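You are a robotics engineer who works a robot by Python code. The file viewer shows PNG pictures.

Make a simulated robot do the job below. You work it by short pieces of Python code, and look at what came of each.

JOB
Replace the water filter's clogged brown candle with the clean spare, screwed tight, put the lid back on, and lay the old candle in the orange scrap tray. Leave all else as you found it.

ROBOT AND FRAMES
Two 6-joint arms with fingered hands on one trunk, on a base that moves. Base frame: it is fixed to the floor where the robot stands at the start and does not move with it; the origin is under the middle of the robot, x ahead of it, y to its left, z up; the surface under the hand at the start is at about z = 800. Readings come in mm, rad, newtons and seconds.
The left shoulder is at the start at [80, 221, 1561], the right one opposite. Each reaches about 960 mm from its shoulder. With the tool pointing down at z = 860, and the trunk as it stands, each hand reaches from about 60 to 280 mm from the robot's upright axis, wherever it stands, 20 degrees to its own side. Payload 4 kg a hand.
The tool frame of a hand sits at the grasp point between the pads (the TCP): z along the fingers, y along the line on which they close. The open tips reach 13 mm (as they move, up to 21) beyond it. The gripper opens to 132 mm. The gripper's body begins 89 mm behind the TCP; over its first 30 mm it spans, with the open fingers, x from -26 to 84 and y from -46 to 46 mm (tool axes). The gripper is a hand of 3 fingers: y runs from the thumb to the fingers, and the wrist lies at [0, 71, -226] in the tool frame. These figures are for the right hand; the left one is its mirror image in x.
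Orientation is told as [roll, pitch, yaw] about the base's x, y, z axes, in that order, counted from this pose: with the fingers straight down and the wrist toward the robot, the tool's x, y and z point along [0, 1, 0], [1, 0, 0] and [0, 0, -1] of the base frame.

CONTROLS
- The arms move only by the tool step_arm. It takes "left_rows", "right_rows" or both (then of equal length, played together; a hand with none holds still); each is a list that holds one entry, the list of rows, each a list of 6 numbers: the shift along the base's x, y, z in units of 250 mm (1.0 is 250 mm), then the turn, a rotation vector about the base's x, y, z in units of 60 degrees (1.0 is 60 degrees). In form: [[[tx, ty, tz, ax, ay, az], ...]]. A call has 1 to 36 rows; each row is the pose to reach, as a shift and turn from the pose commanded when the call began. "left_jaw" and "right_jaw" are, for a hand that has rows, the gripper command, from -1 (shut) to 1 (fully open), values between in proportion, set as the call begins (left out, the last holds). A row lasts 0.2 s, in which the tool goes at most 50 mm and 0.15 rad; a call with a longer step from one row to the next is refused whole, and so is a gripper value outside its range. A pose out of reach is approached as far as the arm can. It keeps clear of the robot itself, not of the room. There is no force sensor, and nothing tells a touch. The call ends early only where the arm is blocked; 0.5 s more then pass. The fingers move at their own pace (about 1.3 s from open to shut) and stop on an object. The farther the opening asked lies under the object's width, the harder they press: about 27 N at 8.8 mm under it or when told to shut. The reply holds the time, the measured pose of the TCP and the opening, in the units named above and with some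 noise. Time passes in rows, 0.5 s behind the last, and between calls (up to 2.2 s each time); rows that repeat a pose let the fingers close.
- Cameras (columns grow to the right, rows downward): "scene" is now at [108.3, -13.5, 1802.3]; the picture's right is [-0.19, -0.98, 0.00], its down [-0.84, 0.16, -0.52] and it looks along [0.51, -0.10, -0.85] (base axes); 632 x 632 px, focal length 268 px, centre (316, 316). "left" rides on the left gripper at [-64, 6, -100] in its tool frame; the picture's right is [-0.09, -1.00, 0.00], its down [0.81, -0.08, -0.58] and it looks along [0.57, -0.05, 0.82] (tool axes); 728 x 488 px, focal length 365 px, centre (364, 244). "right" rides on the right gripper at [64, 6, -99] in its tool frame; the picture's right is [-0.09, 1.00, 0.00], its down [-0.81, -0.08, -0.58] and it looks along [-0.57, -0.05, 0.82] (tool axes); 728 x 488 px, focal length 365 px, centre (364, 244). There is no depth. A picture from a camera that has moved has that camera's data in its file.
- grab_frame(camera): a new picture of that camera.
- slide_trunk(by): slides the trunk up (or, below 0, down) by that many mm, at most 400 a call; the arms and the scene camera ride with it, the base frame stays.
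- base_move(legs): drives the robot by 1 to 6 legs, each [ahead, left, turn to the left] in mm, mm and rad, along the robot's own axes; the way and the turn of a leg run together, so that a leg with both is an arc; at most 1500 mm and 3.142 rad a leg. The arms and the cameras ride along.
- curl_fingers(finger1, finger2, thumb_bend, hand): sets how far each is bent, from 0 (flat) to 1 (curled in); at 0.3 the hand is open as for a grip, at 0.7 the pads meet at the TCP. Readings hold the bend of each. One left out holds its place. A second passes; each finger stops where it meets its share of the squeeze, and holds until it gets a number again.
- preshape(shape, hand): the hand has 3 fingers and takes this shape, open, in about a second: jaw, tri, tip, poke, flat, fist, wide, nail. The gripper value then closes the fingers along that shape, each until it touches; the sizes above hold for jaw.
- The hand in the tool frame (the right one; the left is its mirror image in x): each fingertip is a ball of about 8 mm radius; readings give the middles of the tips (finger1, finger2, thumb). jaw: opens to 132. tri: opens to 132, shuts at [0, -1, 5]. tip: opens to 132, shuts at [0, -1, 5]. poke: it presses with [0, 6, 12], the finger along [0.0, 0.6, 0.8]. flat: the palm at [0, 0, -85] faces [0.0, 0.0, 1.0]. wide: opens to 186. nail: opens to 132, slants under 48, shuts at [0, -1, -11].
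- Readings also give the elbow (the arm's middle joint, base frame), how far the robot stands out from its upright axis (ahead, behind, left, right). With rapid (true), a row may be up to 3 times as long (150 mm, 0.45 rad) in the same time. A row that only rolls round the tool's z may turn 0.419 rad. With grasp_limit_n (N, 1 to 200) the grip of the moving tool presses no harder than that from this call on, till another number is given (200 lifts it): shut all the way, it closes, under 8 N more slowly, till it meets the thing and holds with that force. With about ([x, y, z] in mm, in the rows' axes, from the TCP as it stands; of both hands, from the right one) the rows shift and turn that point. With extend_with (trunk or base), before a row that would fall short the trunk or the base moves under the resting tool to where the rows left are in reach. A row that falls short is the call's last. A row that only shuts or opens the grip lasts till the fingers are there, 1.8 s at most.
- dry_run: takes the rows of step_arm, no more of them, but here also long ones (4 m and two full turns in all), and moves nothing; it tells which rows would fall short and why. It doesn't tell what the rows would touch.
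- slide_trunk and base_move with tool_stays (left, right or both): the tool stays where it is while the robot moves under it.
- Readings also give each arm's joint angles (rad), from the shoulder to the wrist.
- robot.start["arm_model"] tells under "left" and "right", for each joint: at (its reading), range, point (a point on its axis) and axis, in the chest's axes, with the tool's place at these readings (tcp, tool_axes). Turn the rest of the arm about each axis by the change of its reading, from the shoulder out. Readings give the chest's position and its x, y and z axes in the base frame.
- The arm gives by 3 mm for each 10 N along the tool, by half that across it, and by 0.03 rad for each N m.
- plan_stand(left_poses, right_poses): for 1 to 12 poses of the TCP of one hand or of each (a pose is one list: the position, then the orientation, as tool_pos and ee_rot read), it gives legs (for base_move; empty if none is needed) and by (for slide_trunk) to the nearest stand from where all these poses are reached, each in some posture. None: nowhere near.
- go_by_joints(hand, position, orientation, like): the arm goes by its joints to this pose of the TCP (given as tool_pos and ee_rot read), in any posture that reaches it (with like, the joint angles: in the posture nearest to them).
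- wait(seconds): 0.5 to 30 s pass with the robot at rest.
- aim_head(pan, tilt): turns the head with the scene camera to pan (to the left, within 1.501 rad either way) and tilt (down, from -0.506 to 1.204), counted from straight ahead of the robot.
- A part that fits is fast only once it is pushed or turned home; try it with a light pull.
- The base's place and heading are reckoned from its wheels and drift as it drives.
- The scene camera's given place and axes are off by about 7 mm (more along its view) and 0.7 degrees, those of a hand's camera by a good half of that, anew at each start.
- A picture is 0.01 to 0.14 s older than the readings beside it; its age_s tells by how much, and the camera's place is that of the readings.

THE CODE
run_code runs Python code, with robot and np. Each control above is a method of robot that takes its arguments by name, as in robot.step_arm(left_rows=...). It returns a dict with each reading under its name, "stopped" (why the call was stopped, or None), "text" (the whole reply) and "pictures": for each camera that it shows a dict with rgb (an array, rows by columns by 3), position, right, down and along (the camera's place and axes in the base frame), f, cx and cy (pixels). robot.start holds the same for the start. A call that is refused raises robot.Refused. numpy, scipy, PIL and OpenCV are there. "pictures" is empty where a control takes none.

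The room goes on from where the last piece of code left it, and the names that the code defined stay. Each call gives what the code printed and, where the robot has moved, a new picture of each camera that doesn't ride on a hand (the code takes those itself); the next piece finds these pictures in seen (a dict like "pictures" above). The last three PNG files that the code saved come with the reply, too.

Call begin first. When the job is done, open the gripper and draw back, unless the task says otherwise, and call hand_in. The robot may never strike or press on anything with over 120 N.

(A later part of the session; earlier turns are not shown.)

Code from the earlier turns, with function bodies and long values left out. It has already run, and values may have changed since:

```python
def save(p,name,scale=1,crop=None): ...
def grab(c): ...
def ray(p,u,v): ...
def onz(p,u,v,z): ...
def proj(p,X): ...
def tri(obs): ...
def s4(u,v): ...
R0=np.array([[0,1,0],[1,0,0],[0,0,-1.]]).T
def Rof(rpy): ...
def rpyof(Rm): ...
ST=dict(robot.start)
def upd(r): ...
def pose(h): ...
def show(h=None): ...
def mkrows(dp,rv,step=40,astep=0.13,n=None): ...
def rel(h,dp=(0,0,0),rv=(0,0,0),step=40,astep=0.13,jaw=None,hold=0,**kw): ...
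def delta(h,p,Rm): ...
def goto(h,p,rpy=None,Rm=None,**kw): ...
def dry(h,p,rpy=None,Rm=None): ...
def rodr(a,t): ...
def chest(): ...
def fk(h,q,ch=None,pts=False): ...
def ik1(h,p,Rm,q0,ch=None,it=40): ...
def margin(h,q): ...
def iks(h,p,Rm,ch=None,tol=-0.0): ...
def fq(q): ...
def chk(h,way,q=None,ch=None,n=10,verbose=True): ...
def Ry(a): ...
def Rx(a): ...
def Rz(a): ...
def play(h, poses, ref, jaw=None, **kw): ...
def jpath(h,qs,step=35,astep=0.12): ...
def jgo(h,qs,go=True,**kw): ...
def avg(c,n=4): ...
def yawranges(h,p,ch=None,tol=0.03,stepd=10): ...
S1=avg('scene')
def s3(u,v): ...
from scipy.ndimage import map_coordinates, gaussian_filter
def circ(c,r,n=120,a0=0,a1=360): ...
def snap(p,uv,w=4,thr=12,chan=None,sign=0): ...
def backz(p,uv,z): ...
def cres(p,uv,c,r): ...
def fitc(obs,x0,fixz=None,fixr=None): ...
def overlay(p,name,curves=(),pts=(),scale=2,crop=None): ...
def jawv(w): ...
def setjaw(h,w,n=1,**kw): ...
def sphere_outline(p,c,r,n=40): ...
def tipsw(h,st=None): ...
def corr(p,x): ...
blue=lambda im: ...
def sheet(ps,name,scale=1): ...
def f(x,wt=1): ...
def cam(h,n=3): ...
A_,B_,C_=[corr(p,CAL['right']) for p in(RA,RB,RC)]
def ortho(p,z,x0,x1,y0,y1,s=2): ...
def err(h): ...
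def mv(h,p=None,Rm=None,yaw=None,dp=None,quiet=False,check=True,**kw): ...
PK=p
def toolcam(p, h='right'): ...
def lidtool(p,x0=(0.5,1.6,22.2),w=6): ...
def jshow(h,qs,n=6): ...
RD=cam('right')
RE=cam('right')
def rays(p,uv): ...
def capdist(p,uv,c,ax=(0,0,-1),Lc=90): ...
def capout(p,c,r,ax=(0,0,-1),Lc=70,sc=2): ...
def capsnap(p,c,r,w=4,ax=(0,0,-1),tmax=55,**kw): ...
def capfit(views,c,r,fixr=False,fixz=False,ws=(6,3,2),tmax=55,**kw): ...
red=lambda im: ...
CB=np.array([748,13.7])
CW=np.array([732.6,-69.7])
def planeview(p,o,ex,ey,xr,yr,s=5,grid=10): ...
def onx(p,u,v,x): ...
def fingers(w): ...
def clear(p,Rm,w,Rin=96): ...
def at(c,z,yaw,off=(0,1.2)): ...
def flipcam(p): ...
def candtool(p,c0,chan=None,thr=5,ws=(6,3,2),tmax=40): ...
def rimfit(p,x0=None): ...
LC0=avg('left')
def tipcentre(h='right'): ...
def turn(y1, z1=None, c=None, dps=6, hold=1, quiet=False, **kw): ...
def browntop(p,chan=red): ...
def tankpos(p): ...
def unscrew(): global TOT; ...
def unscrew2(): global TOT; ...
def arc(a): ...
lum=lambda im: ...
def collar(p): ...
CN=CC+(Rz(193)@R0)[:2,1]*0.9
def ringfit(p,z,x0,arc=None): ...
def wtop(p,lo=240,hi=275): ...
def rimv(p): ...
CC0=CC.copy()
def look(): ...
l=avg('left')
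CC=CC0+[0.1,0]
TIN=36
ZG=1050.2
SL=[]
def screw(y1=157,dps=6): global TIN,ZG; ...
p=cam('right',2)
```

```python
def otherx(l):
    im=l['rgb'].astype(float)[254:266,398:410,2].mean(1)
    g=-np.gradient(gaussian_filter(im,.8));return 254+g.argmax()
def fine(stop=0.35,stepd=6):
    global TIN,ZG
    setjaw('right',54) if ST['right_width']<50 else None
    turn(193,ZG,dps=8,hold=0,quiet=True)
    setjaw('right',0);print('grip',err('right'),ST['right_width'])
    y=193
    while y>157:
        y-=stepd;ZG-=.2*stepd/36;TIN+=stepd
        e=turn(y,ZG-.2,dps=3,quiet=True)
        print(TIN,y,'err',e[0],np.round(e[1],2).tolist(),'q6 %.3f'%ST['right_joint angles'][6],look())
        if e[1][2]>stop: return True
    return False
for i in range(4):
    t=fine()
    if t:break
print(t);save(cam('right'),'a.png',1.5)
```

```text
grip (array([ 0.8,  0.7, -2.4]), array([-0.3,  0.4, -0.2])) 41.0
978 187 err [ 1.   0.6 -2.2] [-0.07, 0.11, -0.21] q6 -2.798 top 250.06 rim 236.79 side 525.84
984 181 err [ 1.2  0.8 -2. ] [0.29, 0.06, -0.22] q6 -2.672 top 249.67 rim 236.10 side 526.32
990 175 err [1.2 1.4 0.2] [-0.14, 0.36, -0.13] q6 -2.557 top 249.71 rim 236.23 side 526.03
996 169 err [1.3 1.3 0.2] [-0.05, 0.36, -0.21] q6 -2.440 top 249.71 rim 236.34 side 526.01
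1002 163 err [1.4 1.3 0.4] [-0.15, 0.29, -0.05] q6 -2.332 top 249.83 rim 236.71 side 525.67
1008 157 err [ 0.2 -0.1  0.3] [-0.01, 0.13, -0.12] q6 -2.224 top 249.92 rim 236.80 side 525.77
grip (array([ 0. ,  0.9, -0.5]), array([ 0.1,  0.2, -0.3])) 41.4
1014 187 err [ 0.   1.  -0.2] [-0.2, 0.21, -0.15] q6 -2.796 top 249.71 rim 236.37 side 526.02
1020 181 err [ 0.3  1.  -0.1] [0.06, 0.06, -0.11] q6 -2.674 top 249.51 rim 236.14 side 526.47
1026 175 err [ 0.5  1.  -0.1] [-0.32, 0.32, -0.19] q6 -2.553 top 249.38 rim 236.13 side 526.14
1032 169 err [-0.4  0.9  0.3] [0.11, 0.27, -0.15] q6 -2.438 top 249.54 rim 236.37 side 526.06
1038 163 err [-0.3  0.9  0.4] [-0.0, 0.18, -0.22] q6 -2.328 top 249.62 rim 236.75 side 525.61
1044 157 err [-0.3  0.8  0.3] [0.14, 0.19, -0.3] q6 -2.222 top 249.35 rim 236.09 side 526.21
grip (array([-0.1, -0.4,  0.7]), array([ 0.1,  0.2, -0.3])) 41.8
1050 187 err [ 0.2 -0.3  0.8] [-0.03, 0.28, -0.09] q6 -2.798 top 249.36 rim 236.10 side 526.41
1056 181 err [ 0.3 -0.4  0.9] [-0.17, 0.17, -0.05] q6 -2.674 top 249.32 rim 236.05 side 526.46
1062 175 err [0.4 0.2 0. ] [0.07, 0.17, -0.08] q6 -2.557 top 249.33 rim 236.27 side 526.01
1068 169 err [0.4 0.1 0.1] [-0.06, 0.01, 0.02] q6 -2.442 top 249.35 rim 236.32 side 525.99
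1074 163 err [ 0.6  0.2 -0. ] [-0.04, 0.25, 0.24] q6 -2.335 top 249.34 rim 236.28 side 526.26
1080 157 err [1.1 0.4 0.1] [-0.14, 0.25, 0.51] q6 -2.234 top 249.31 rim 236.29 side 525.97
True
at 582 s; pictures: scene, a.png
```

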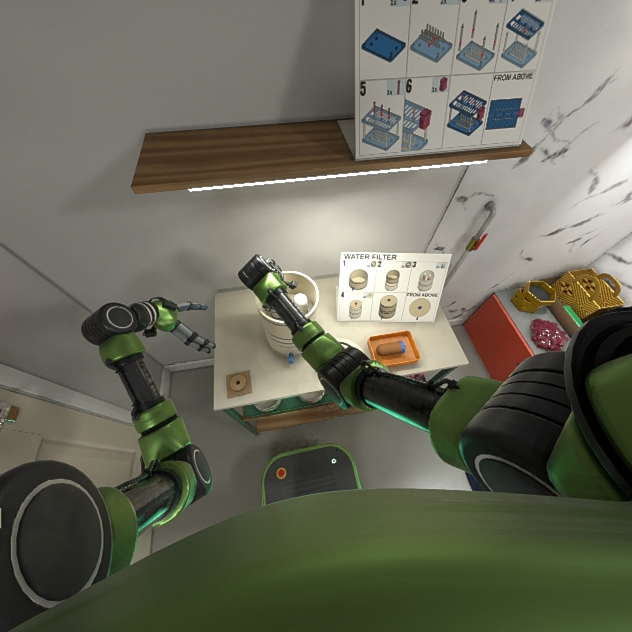

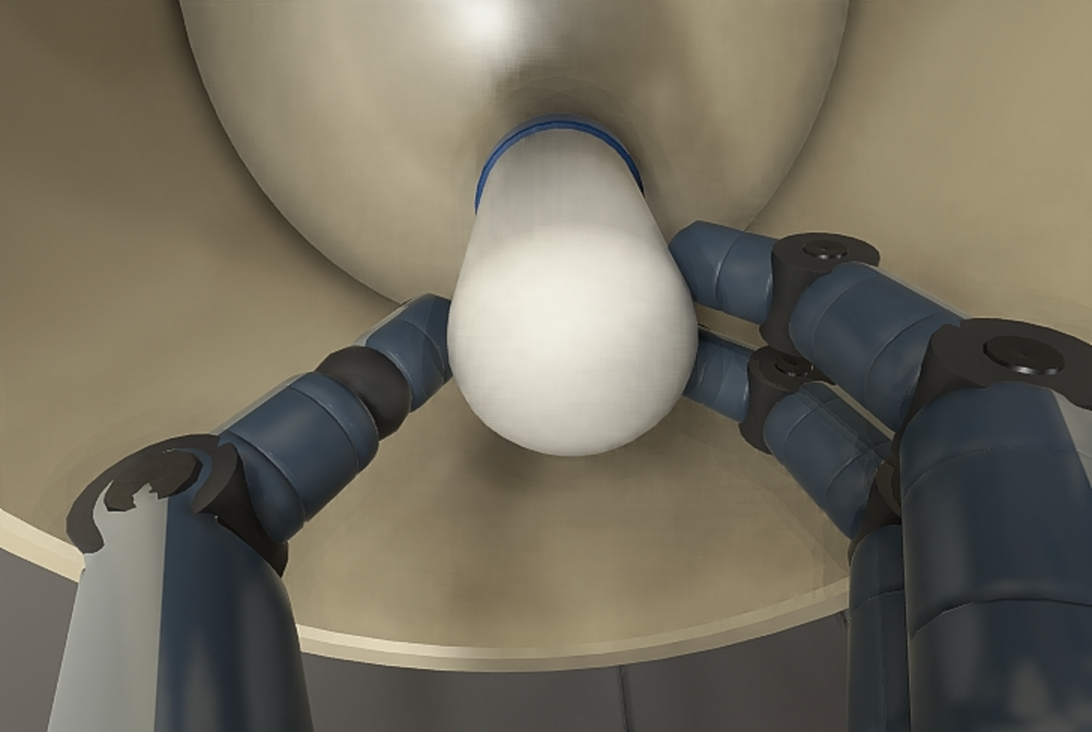

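```python
setjaw('right',54);turn(193,ZG,dps=8,hold=1);l0=avg('left');s0=avg('scene')
setjaw('right',0);print('grip',err('right'),ST['right_width'])
PI=[cam('right',4)];y=193
while y>175:
    y-=3;TIN+=3
    e=turn(y,ZG-.2,dps=1.5,quiet=True);PI.append(cam('right',4))
    print(TIN,y,'err',e[0],np.round(e[1],2).tolist(),'q6 %.3f'%ST['right_joint angles'][6],look(),ST['right_fingertips'])
    if e[1][2]>1.1:break
def enh(p):
    g=p['rgb'].astype(float).mean(2)[80:310,290:470];h=gaussian_filter(g,1)-gaussian_filter(g,6)
    return np.repeat(np.clip(128+h*40,0,255).astype(np.uint8)[...,None],3,2)
save({'rgb':np.hstack([enh(p) for p in (PI[0],PI[len(PI)//2],PI[-1])])},'a.png',2.5)
l1=avg('left');save({'rgb':np.hstack([l0['rgb'][200:320,300:540],l1['rgb'][200:320,300:540]])},'b.png',3)
```

```text
yaw 193 z 1044.4 err [0.3 1.4 1. ] [ 0.   0.2 -0.2] w 53.2
grip (array([0.5, 1.4, 0.5]), array([-0. ,  0.3, -0.3])) 39.7
1083 190 err [ 1.   0.5 -0.5] [-0.38, 0.16, 0.41] q6 -2.871 top 249.28 rim 236.15 side 526.25 [[12.2, 28.9, 4.8], [-12.8, 26.9, 4.8], [0.2, -26.6, 2.8]]
1086 187 err [ 1.1  0.4 -0.3] [-0.23, 0.43, 0.37] q6 -2.808 top 249.25 rim 236.24 side 526.05 [[12.2, 28.9, 4.8], [-12.8, 26.9, 4.8], [0.2, -26.6, 2.8]]
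1089 184 err [ 1.3  0.3 -0.4] [-0.13, 0.16, 0.22] q6 -2.740 top 249.27 rim 236.17 side 526.34 [[12.2, 28.9, 4.8], [-12.8, 26.9, 4.8], [0.2, -26.6, 2.8]]
1092 181 err [ 1.4  0.2 -0.4] [0.1, 0.4, 0.92] q6 -2.697 top 249.21 rim 236.14 side 526.02 [[12.2, 28.9, 4.8], [-12.8, 26.9, 4.8], [0.2, -26.6, 2.8]]
1095 178 err [1.3 0.7 0.8] [-0.11, 0.35, 1.39] q6 -2.646 top 249.53 rim 236.81 side 525.19 [[12.2, 28.9, 4.8], [-12.8, 26.9, 4.8], [0.2, -26.6, 2.8]]
at 591 s; pictures: scene, a.png, b.png
```

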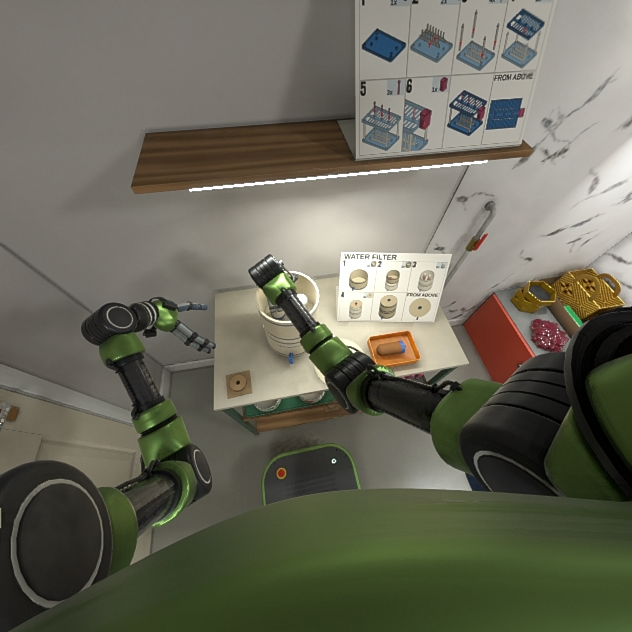

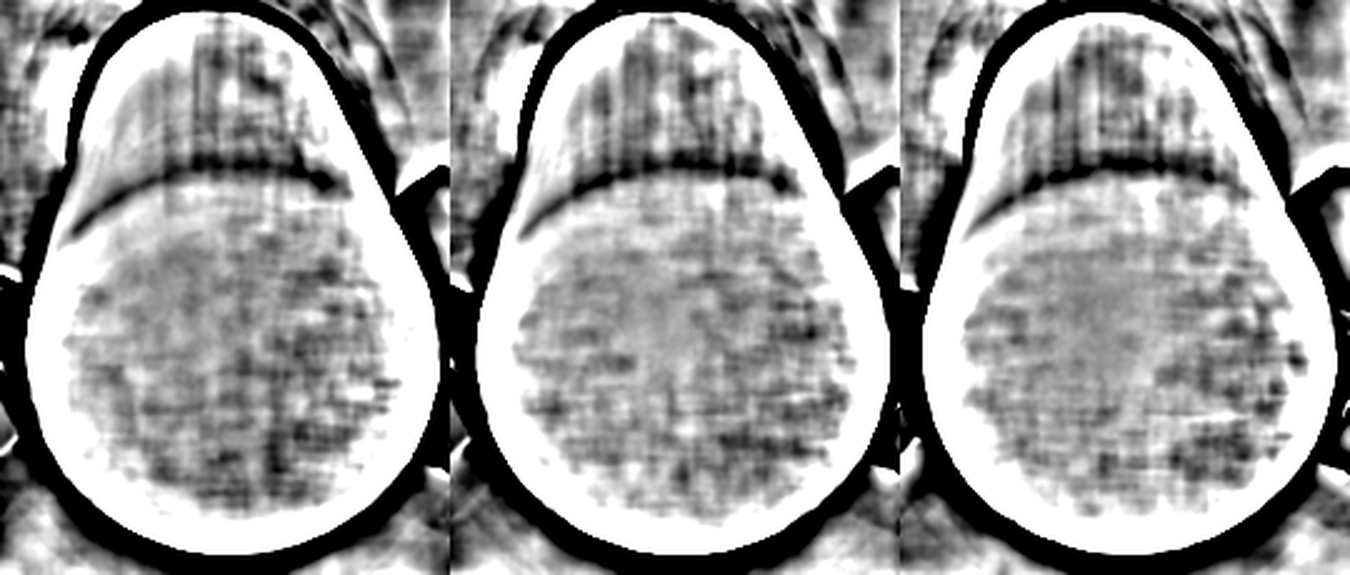

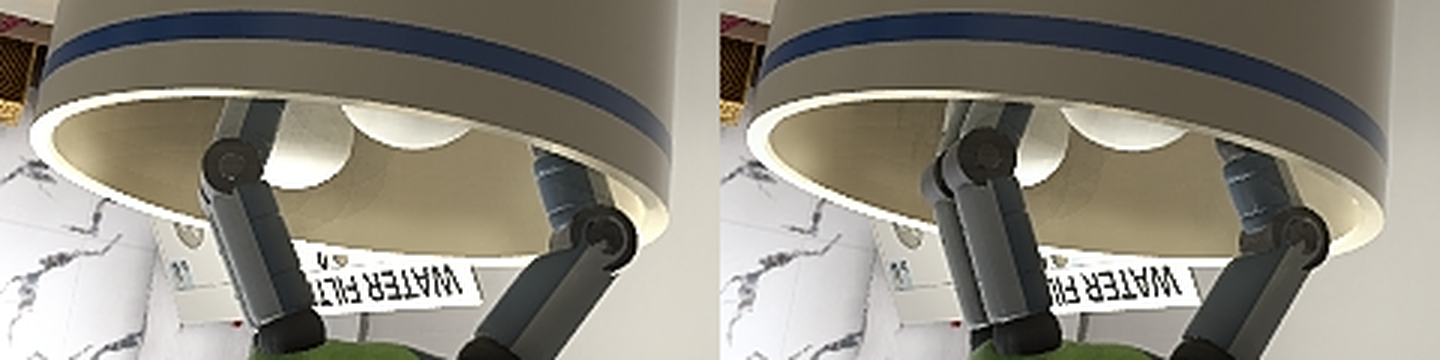

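```python
turn(180,ZG,dps=1);print(look())
setjaw('right',54);turn(185,ZG,hold=1);print(look())
setjaw('right',0);print('grip',err('right'))
for y in(183.5,182,180.5,179):
    e=turn(y,ZG,dps=1.5,quiet=True);print(y,e[0],np.round(e[1],2).tolist(),look())
    if e[1][2]>1.0:break
turn(y+2.5,ZG,dps=1.5)
turn(y+2.5,ZG+2.2);print('pull',look())
turn(y+2.5,ZG)
setjaw('right',58);print(look())
mv('right',*at(CC,1110,175),step=10)
mv('right',[720,-30,1160],yaw=160,jaw=1,hold=4);F1=cam('right')
mv('right',[700,-80,1170],yaw=160,hold=2);F2=cam('right')
sheet([RD,F1,RE,F2],'a.png')
for p in(F1,F2):
    print(rimfit(p)[:2],capfit([p],[*CB,1048],24,fixr=True,chan=lum,thr=5,tmax=2)[:2],capfit([p],[*CW,1048],24,fixr=True,chan=lum,thr=5,tmax=2)[:2])
```

```text
yaw 180 z 1044.4 err [0.8 0.7 0.8] [-0.1  0.3  0.7] w 39.6
top 249.53 rim 236.80 side 525.16
yaw 185 z 1044.4 err [0.3 1.1 0.6] [-0.2  0.2 -0.2] w 53.9
top 249.37 rim 236.13 side 525.94
grip (array([ 0.2, -0.5,  0.6]), array([-0.3,  0.3, -0.2]))
183.5 [ 0.  -0.5  0.6] [0.05, 0.06, 0.14] top 249.39 rim 236.27 side 525.56
182 [ 0.1 -0.4  0.6] [-0.12, 0.22, 0.84] top 249.42 rim 236.27 side 525.81
180.5 [ 0.1 -0.3  0.6] [-0.4, 0.05, 0.97] top 249.40 rim 236.35 side 525.49
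179 [ 0.4 -0.3  0.7] [0.06, 0.34, 1.32] top 249.44 rim 236.29 side 525.78
yaw 181.5 z 1044.4 err [ 0.3 -0.2  0.6] [0.2 0.  0.3] w 40.3
yaw 181.5 z 1046.6 err [ 0.3 -0.2 -1.4] [0.1 0.1 0.1] w 40.3
pull top 249.64 rim 236.85 side 525.13
yaw 181.5 z 1044.4 err [ 0.2 -0.3  0.7] [0.1 0.  0.1] w 40.3
top 249.41 rim 236.21 side 525.89
right cmd [ 748.1   13.3 1110. ] err [-1.3  2.3  0.9] [ 0.1  0.1 -0.1] w 57.6 [-0.46  0.48  1.48 -0.35 -1.35 -2.62]
right cmd [ 720.  -30. 1160.] err [-0.7 -0.4  2. ] [-0.3  0.  -0.3] w 131.2 [-0.44  0.45  1.69 -0.48 -1.59 -2.49]
right cmd [ 700.  -80. 1170.] err [-0.9 -0.5 -1.8] [-0.2  0.  -0.3] w 131.2 [-0.36  0.36  1.84 -0.44 -1.63 -2.58]
(array([ 738.7,  -29.8, 1080.2]), np.float64(0.19)) (array([ 746.9,   11. , 1047.9,   24. ]), np.float64(0.1447719315157343)) (array([ 730.4,  -70.7, 1047.5,   24. ]), np.float64(0.12719164677999473))
(array([ 739. ,  -28.3, 1080.4]), np.float64(0.21)) (array([ 746.9,   11.7, 1048.4,   24. ]), np.float64(0.14543841853100048)) (array([ 730.5,  -69.3, 1047.5,   24. ]), np.float64(0.1537422708892926))
at 607 s; pictures: scene, a.png
```

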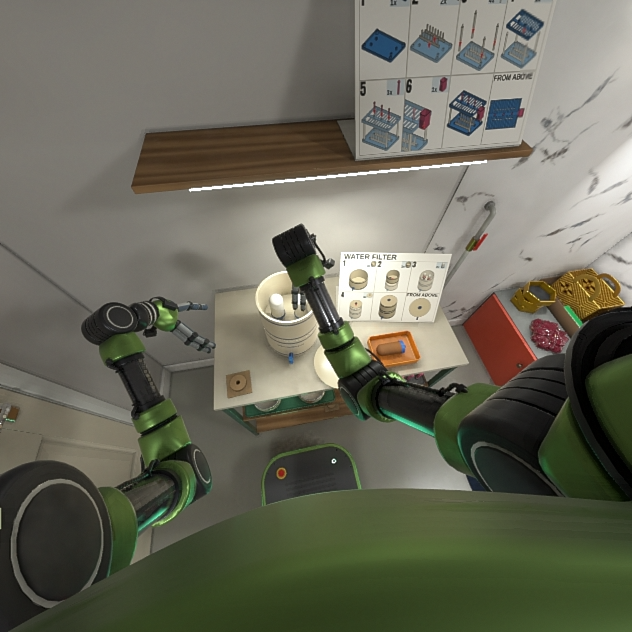

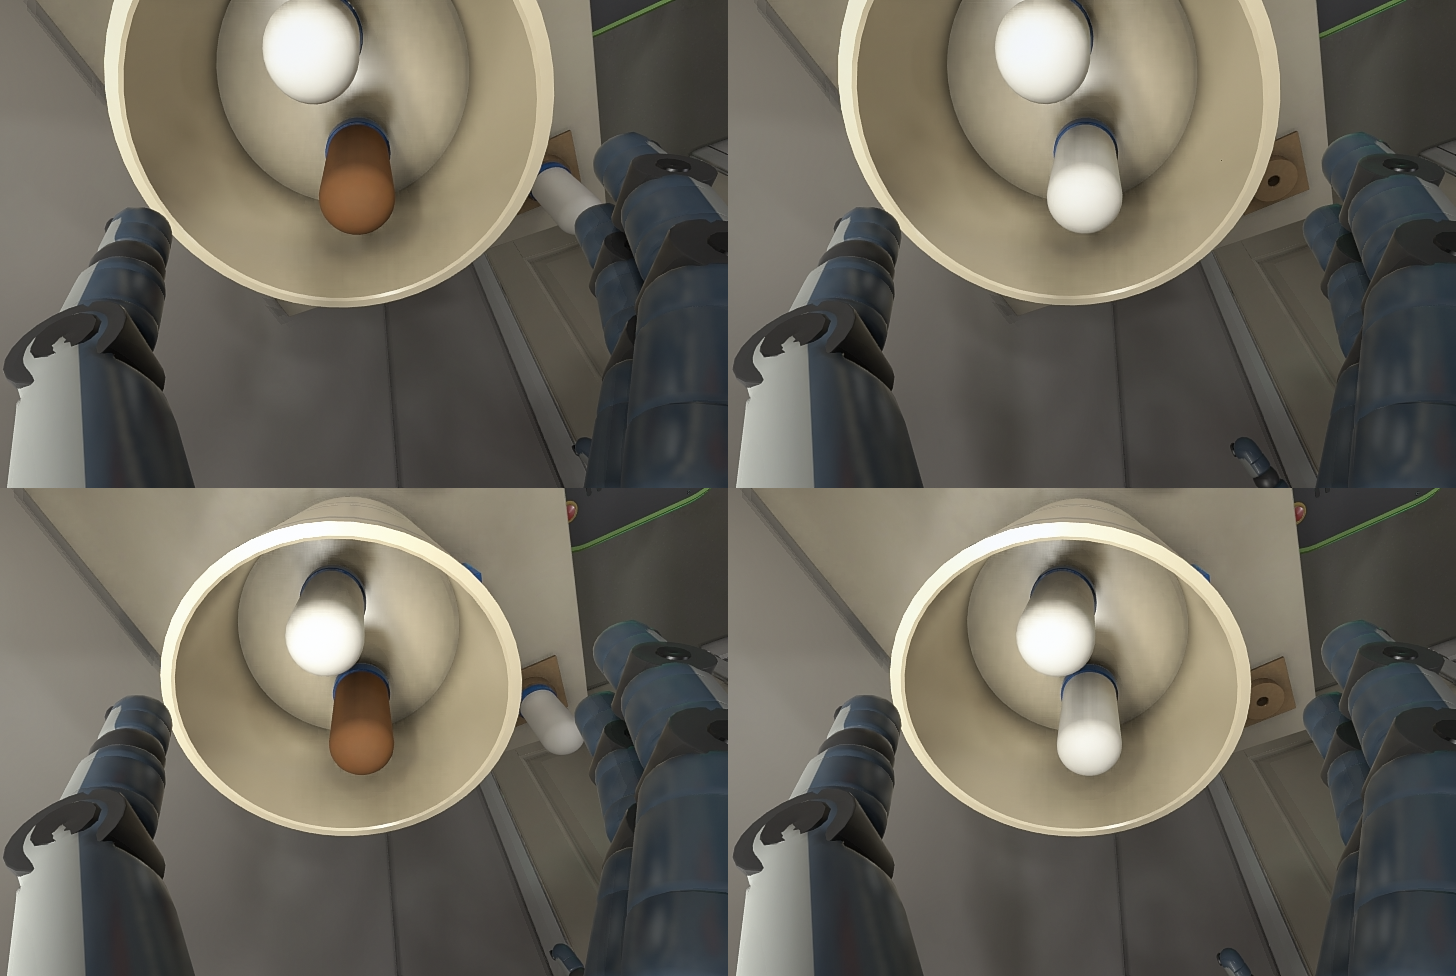

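```python
RIM=[rimfit(F1)[0],rimfit(F2)[0]]
mv('right',[739.5,-29.5,1150],yaw=160,hold=2,jaw=jawv(70));F3=cam('right')
def rimtool(p,x0):
    pt=toolcam(p);x=np.r_[x0,105.]
    for w in(5,2):
        u=snap(pt,proj(pt,circ(x[:3],105,240)),w,thr=15,chan=lum);x,e=fitc([(pt,u)],x,fixr=105)
    return x,e,len(u)
print(rimfit(F3)[:2],rimtool(F3,[0.5,1.5,69.5]))
print('old lid at the same stage',lidtool(PK,(0.5,3,61)),PK['st']['right_tool_pos'])
mv('right',[578,-195,1150],step=35)
mv('right',[577,-195,880],step=30,hold=2);p=cam('right');print(lidtool(p,(1.6,1.8,71.5)))
mv('right',[577,-195,830.5],step=12,hold=2);p=cam('right');print(lidtool(p,(1.2,1.2,22)));save(p,'a.png',1.5)
```

```text
right cmd [ 739.5  -29.5 1150. ] err [-0.1  1.   0.6] [-0.2  0.1 -0.3] w 68.8 [-0.43  0.48  1.60 -0.47 -1.54 -2.48]
(array([ 738.9,  -29.6, 1079.4]), np.float64(0.04)) (array([  0.7,   1.2,  69.9, 105. ]), np.float64(0.48670383410478374), 109)
old lid at the same stage (array([  1. ,   2.1,  61.9, 105. ]), np.float64(0.22683353089039804), 127) [743.3, -28.3, 1145.6]
right cmd [ 578. -195. 1150.] err [-0.8  0.5  0.4] [-0.  -0.3 -0.3] w 70.2 [-0.16 -0.01  2.28 -0.32 -1.63 -2.75]
right cmd [ 577. -195.  880.] err [0.1 0.5 0. ] [-0.1 -0.1 -0.3] w 70.2 [-0.16 -0.14  1.59 -0.43 -0.87 -2.45]
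(array([ -0. ,   1.3,  71.4, 105. ]), np.float64(0.12661705022545938), 123)
right cmd [ 577.  -195.   830.5] err [0.4 0.7 0.4] [-0.1 -0.1 -0.3] w 70.2 [-0.16 -0.10  1.40 -0.50 -0.73 -2.35]
(array([  0.6,   1.9,  22.5, 105. ]), np.float64(0.20466670936201253), 118)
at 614 s; pictures: scene, a.png
```

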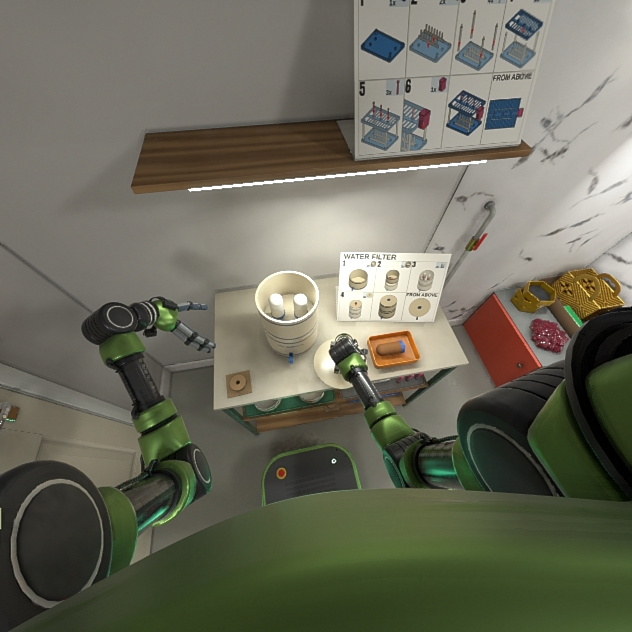

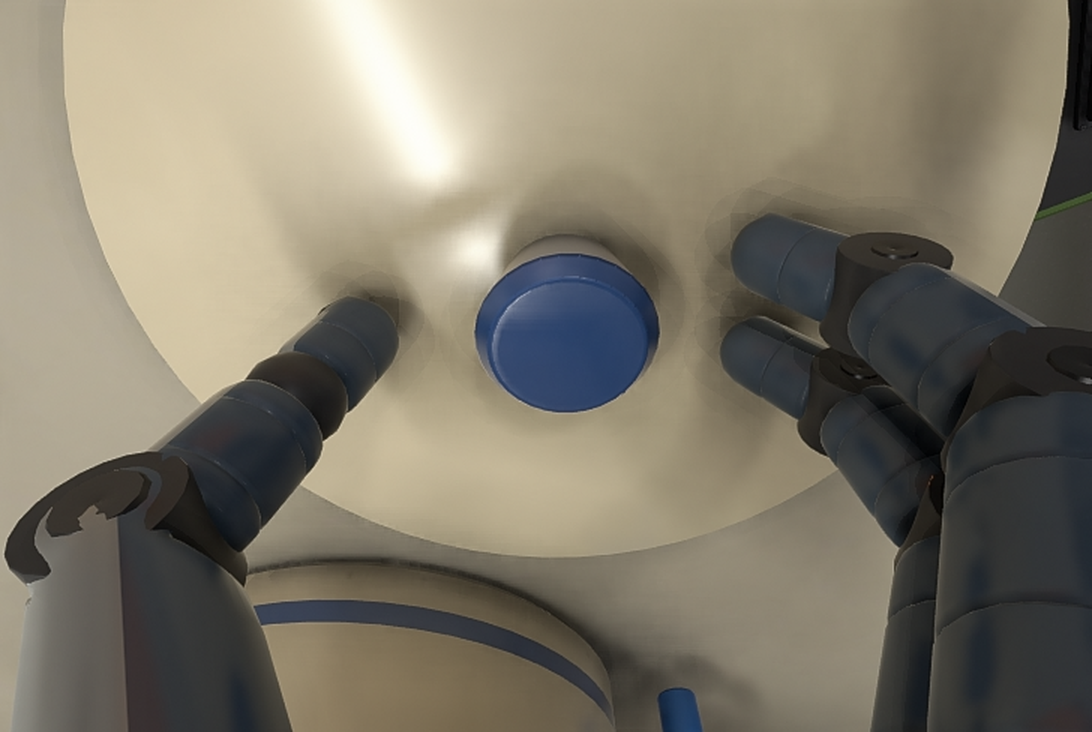

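```python
setjaw('right',0);print(ST['right_width'],tipcentre());print(lidtool(cam('right',2),(.6,1.9,22)))
mv('right',[577,-195,860],step=6,hold=1);print(lidtool(cam('right',2),(.6,1.9,22)))
mv('right',[577,-195,1150],step=25)
mv('right',[739.5,-29.5,1150],step=20)
mv('right',[739.5,-29.5,1122],step=8,hold=3)
p=cam('right');print(lidtool(p,(.6,1.9,22)),tipcentre());l=avg('left')
save(p,'a.png',1.5);save(l,'b.png',5,(290,180,560,340))
```

```text
23.9 [ 0.8  0.8 22. ]
(array([  0.4,   1.7,  21.6, 105. ]), np.float64(0.16715830224184053), 116)
right cmd [ 577. -195.  860.] err [-0.1  1.4  1.1] [-0.2 -0.2 -0.3] w 23.9 [-0.16 -0.13  1.52 -0.45 -0.82 -2.41]
(array([ -0.8,   0.5,  21.4, 105. ]), np.float64(0.3595711079625946), 114)
right cmd [ 577. -195. 1150.] err [0.5 1.8 0.5] [-0.1 -0.  -0.3] w 23.9 [-0.16 -0.01  2.29 -0.33 -1.63 -2.75]
right cmd [ 739.5  -29.5 1150. ] err [2.  2.  0.8] [-0.2  0.  -0.3] w 24.0 [-0.43  0.48  1.59 -0.47 -1.54 -2.48]
right cmd [ 739.5  -29.5 1122. ] err [-0.2  0.2  0.6] [-0.2  0.  -0.3] w 24.0 [-0.43  0.45  1.56 -0.47 -1.48 -2.45]
(array([ -0. ,   0.5,  21.4, 105. ]), np.float64(0.38648289634167093), 121) [ 0.8  2.  21. ]
at 627 s; pictures: scene, a.png, b.png
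```

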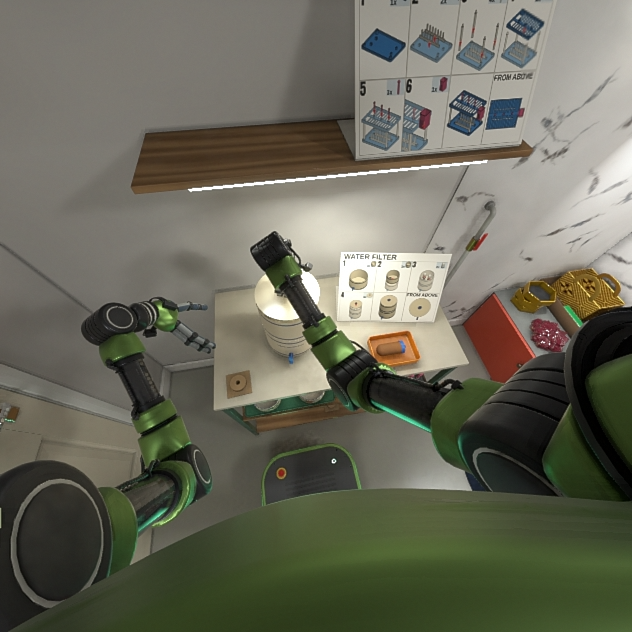

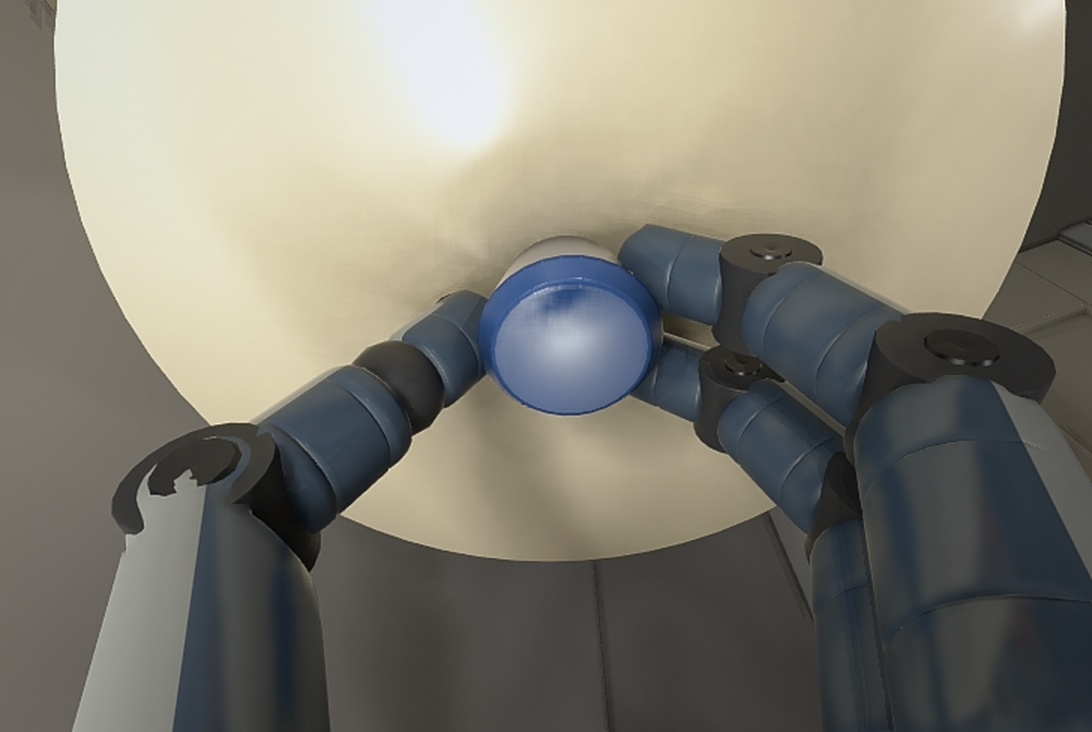

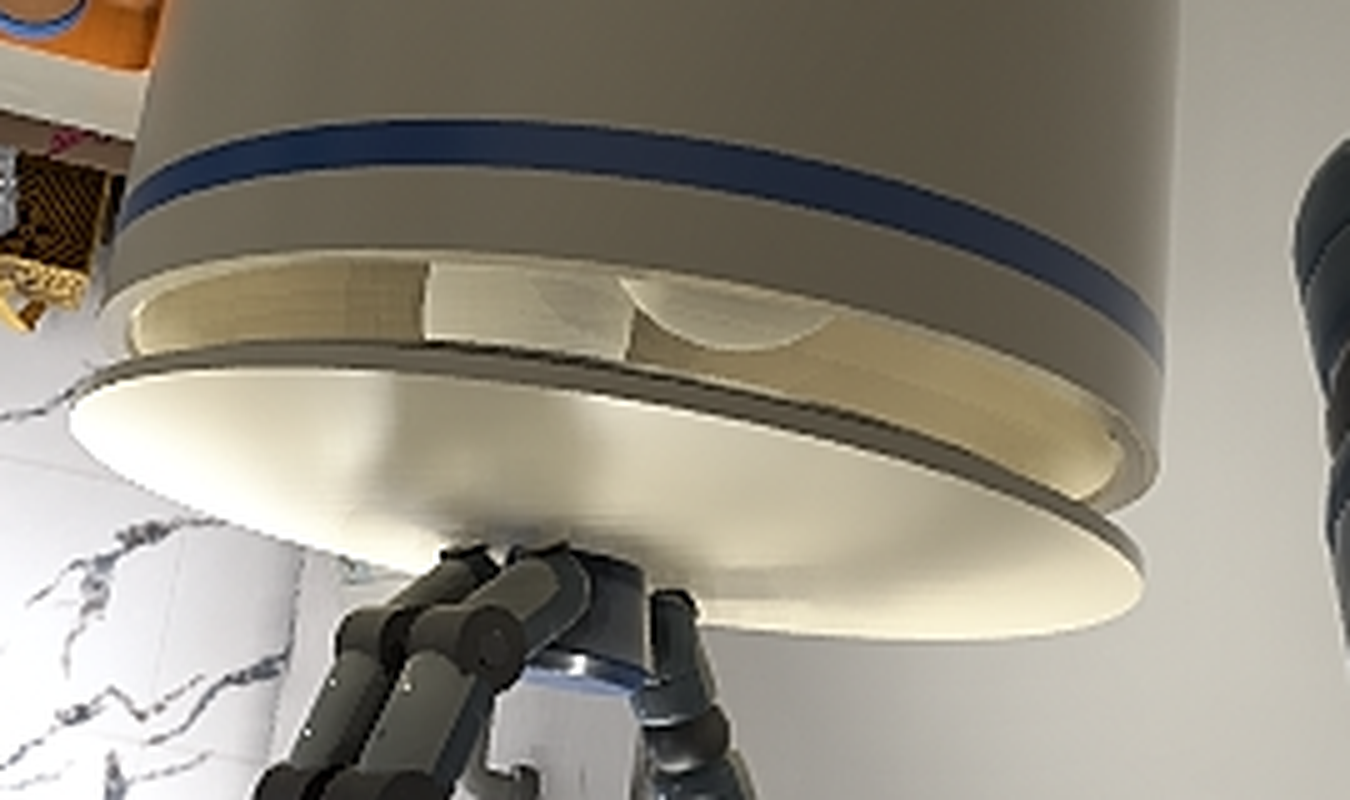

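```python
ims=[]
for z in(1112,1109,1107,1105,1103,1102):
    mv('right',[739.3,-29.7,z],step=2,quiet=True);p=cam('right',2);l=avg('left',2)
    print(z,err('right'),lidtool(p,(.2,1,21.4))[0],tankpos(l)[1]);ims.append({'rgb':l['rgb'][190:320,290:560]})
    if err('right')[0][2]>3.3:break
sheet(ims,'b.png',2.7)
```

```text
1112 (array([-0.5,  0.4,  0.8]), array([-0.2,  0. , -0.3])) [ -0.3   2.4  21.2 105. ] 525.64
1109 (array([1. , 1. , 1.2]), array([-0.2,  0. , -0.3])) [ -0.3   2.4  21.2 105. ] 525.56
1107 (array([-0.5,  1.4, -0.5]), array([-0.1, -0.1, -0.2])) [ -0.3   2.4  21.2 105. ] 525.62
1105 (array([0.7, 0.9, 1.9]), array([-0.1, -0.1, -0.2])) [ -0.3   2.4  21.2 105. ] 525.62
1103 (array([-0.6,  1.7,  2.3]), array([-0.3, -0.1, -0.4])) [  0.6   1.8  21.3 105. ] 525.56
1102 (array([-0.7,  1.7,  3.2]), array([-0.3, -0.1, -0.3])) [  0.6   2.1  21.2 105. ] 525.86
at 631 s; pictures: scene, b.png
```

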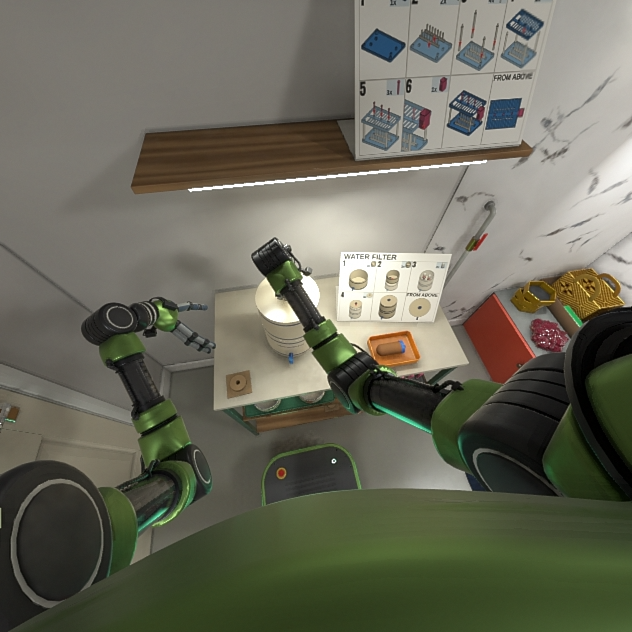

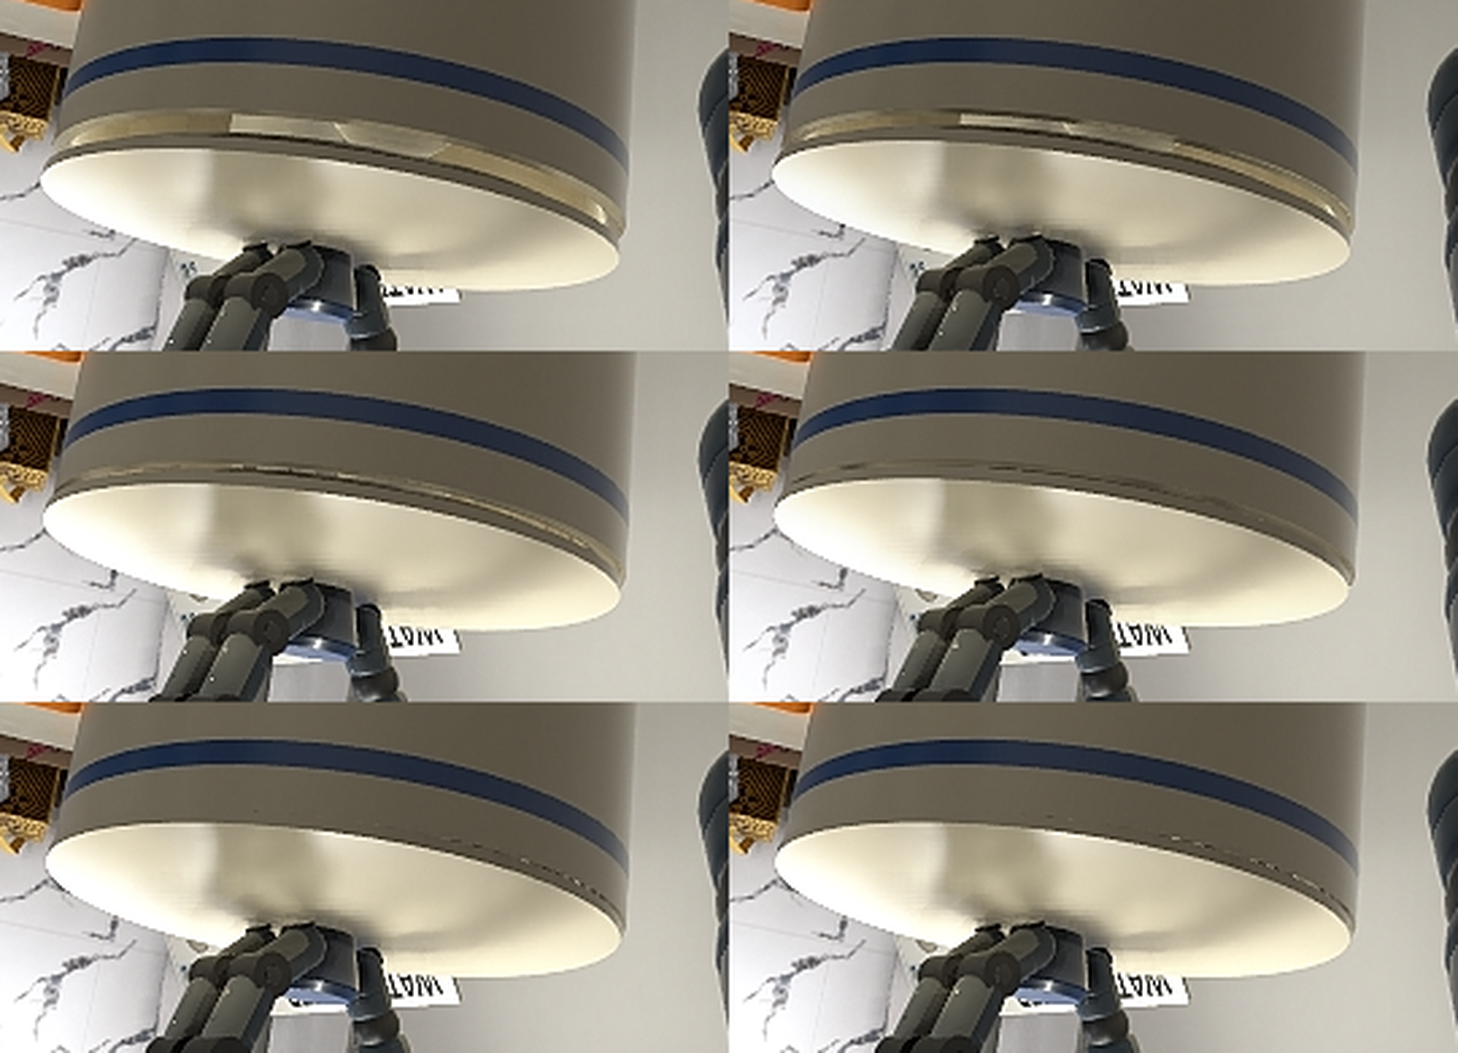

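```python
mv('right',[739.3,-29.7,1104])
setjaw('right',75,3)
mv('right',[739.3,-29.7,1160],step=12,hold=1)
mv('right',[700,-93,1181],yaw=130,jaw=1,hold=4);E1=cam('right')
mv('right',[659,-217,1197],yaw=160,hold=2);E2=cam('right')
for p in(E1,E2,B_,A_):
    x=np.array([739.5,-29,1084,105.])
    for w in(4,2):
        u=snap(p,proj(p,circ(x[:3],105,200)),w,thr=20);x,e=fitc([(p,u)],x,fixr=105)
    print(x,round(e,2))
l=avg('left');sheet([A_,E2,E1,l],'a.png')
```

```text
right cmd [ 739.3  -29.7 1104. ] err [-0.7  1.7  1.3] [-0.3 -0.2 -0.3] w 24.5 [-0.43  0.43  1.52 -0.48 -1.44 -2.43]
right cmd [ 739.3  -29.7 1160. ] err [0.5 1.4 1.6] [-0.3 -0.  -0.2] w 74.1 [-0.43  0.49  1.61 -0.47 -1.56 -2.49]
right cmd [ 700.  -93. 1181.] err [-0.1  1.6  0.6] [-0.3  0.1 -0.2] w 132.2 [-0.38  0.44  1.76 -0.70 -1.86 -2.21]
right cmd [ 659. -217. 1197.] err [2.5 1.1 0.5] [ 0.1 -0.3 -0.4] w 132.2 [-0.07  0.26  2.11 -0.27 -1.70 -2.84]
[ 738.9  -29.2 1083.7  105. ] 0.22
[ 738.5  -30.  1083.2  105. ] 0.02
[ 739.3  -28.9 1083.7  105. ] 0.23
[ 740.6  -28.2 1083.9  105. ] 0.24
at 638 s; pictures: scene, a.png
```

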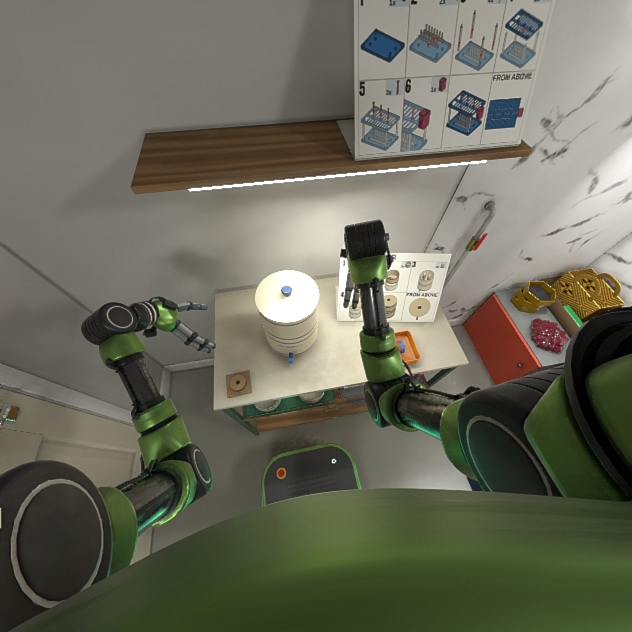

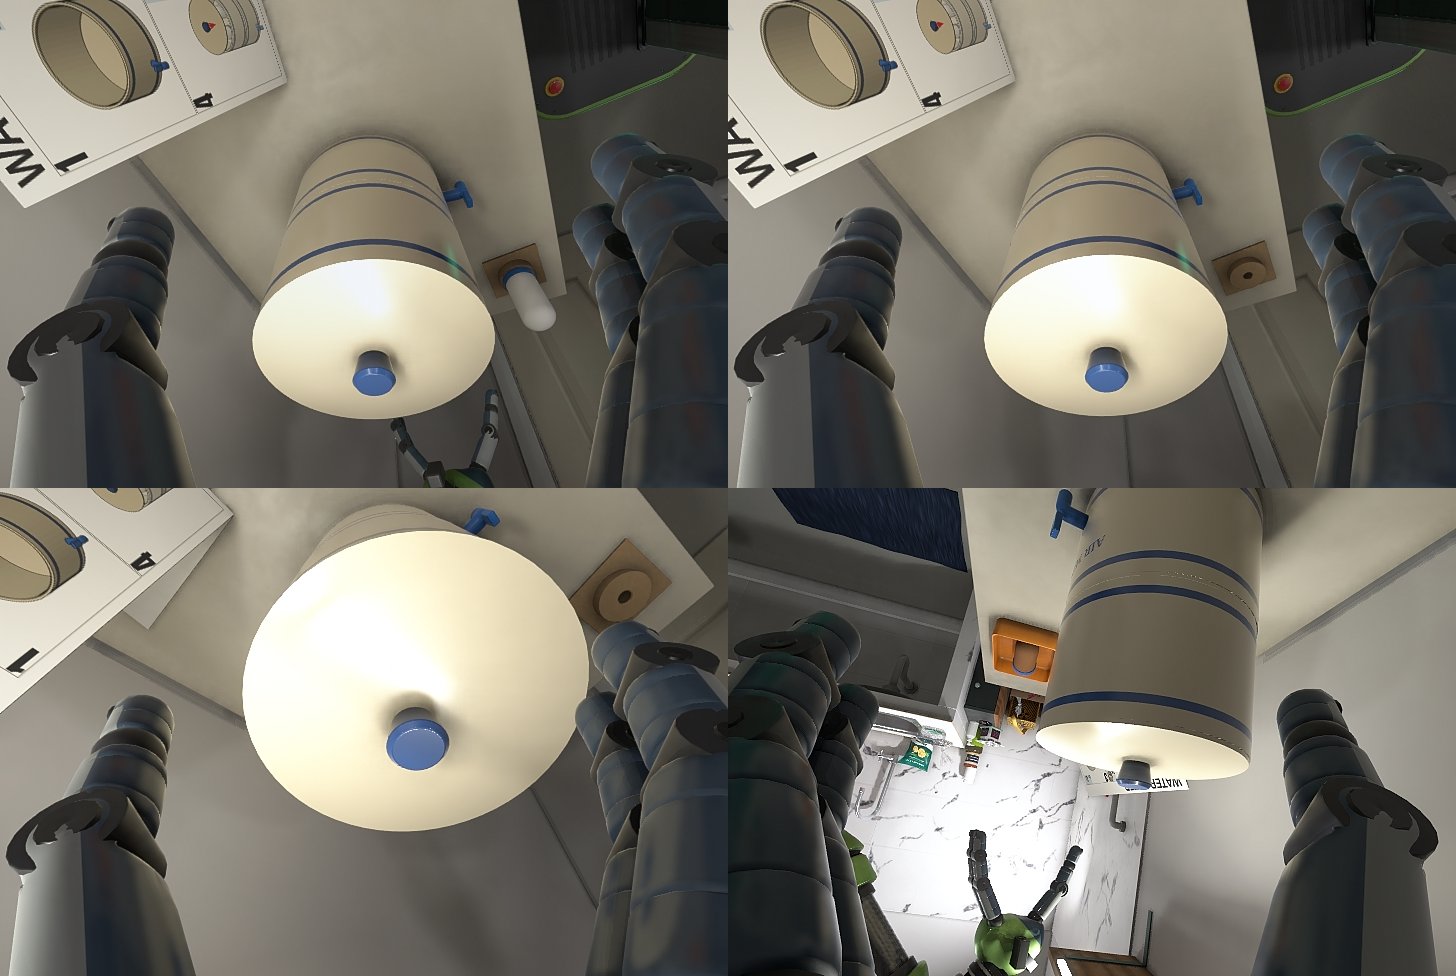

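```python
mv('left',[590,350,1140],Rm=Rx(-25)@Rz(-140)@R0)
mv('right',[550,-470,1120],yaw=125,hold=2)
upd(robot.wait(seconds=3))
save(cam('right'),'a.png',1.5)
s=avg('scene');save({'rgb':np.hstack([S1['rgb'][230:430,200:480],s['rgb'][230:430,200:480]])},'b.png',2.8);show()
```

```text
left cmd [ 590.  350. 1140.] err [0.3 0.4 0.5] [ 0.1 -0.2  0.3] w 131.7 [ 0.50  0.13  2.07  0.19 -1.71 -2.74]
right cmd [ 550. -470. 1120.] err [0.2 0.4 0.1] [ 0.2  0.2 -0.5] w 132.2 [ 0.54  0.07  2.09 -0.27 -1.51 -2.79]
left pos [ 592.2  349.5 1140. ] rpy [  19.7  -15.5 -142.5] w 131.7 q [0.49, 0.13, 0.0, 2.07, 0.19, -1.71, -2.74] t 645.8
right pos [ 550.2 -469.5 1120. ] rpy [  0.1  -0.2 124.5] w 132.2 q [0.54, 0.07, 0.0, 2.09, -0.27, -1.51, -2.79] t 645.8
at 646 s; pictures: scene, a.png, b.png
```

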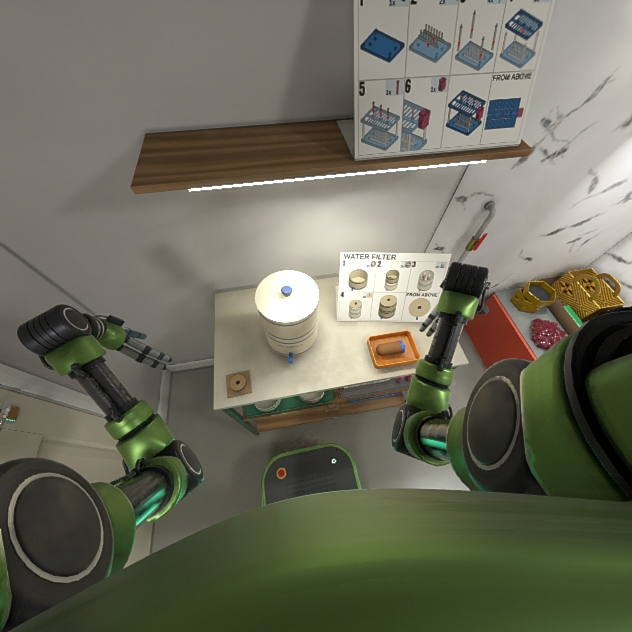

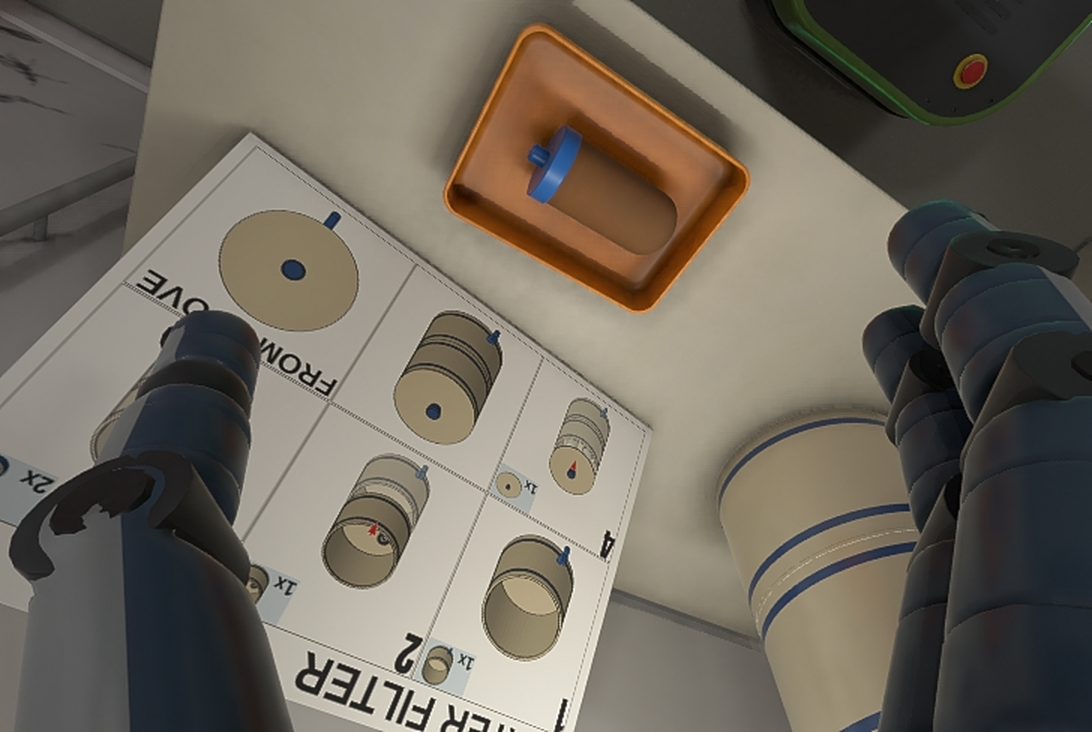

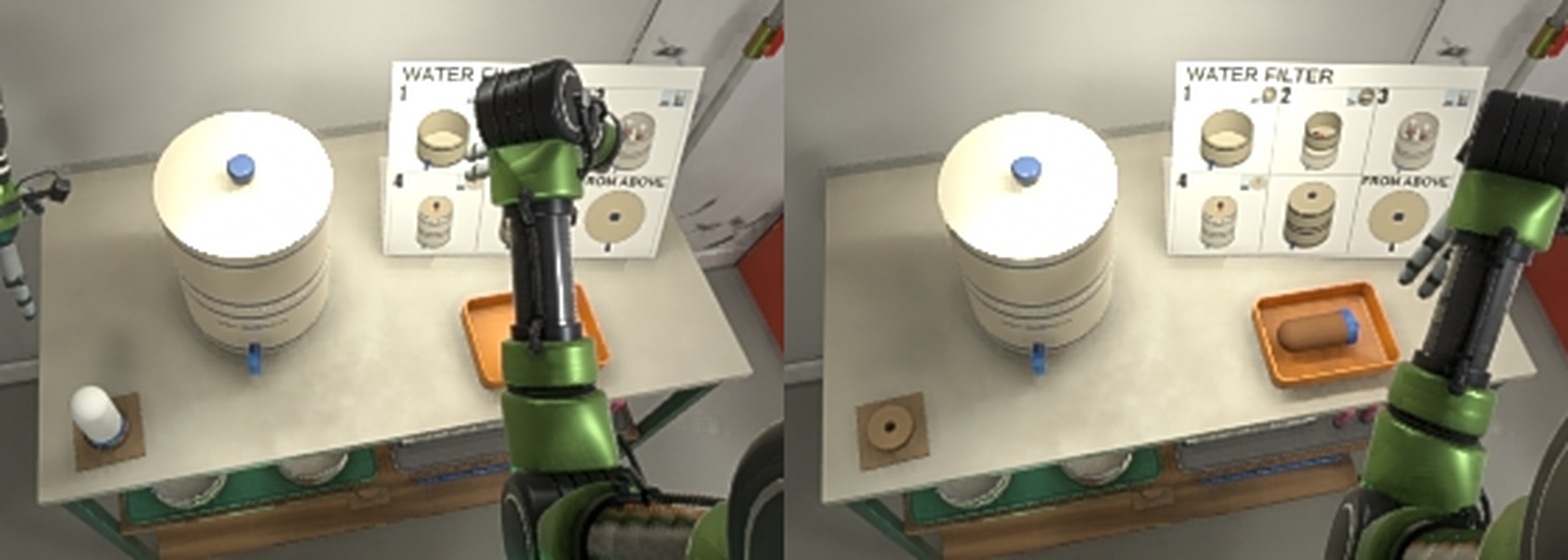

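Request:
hand_in()

```text
Handed in.
```

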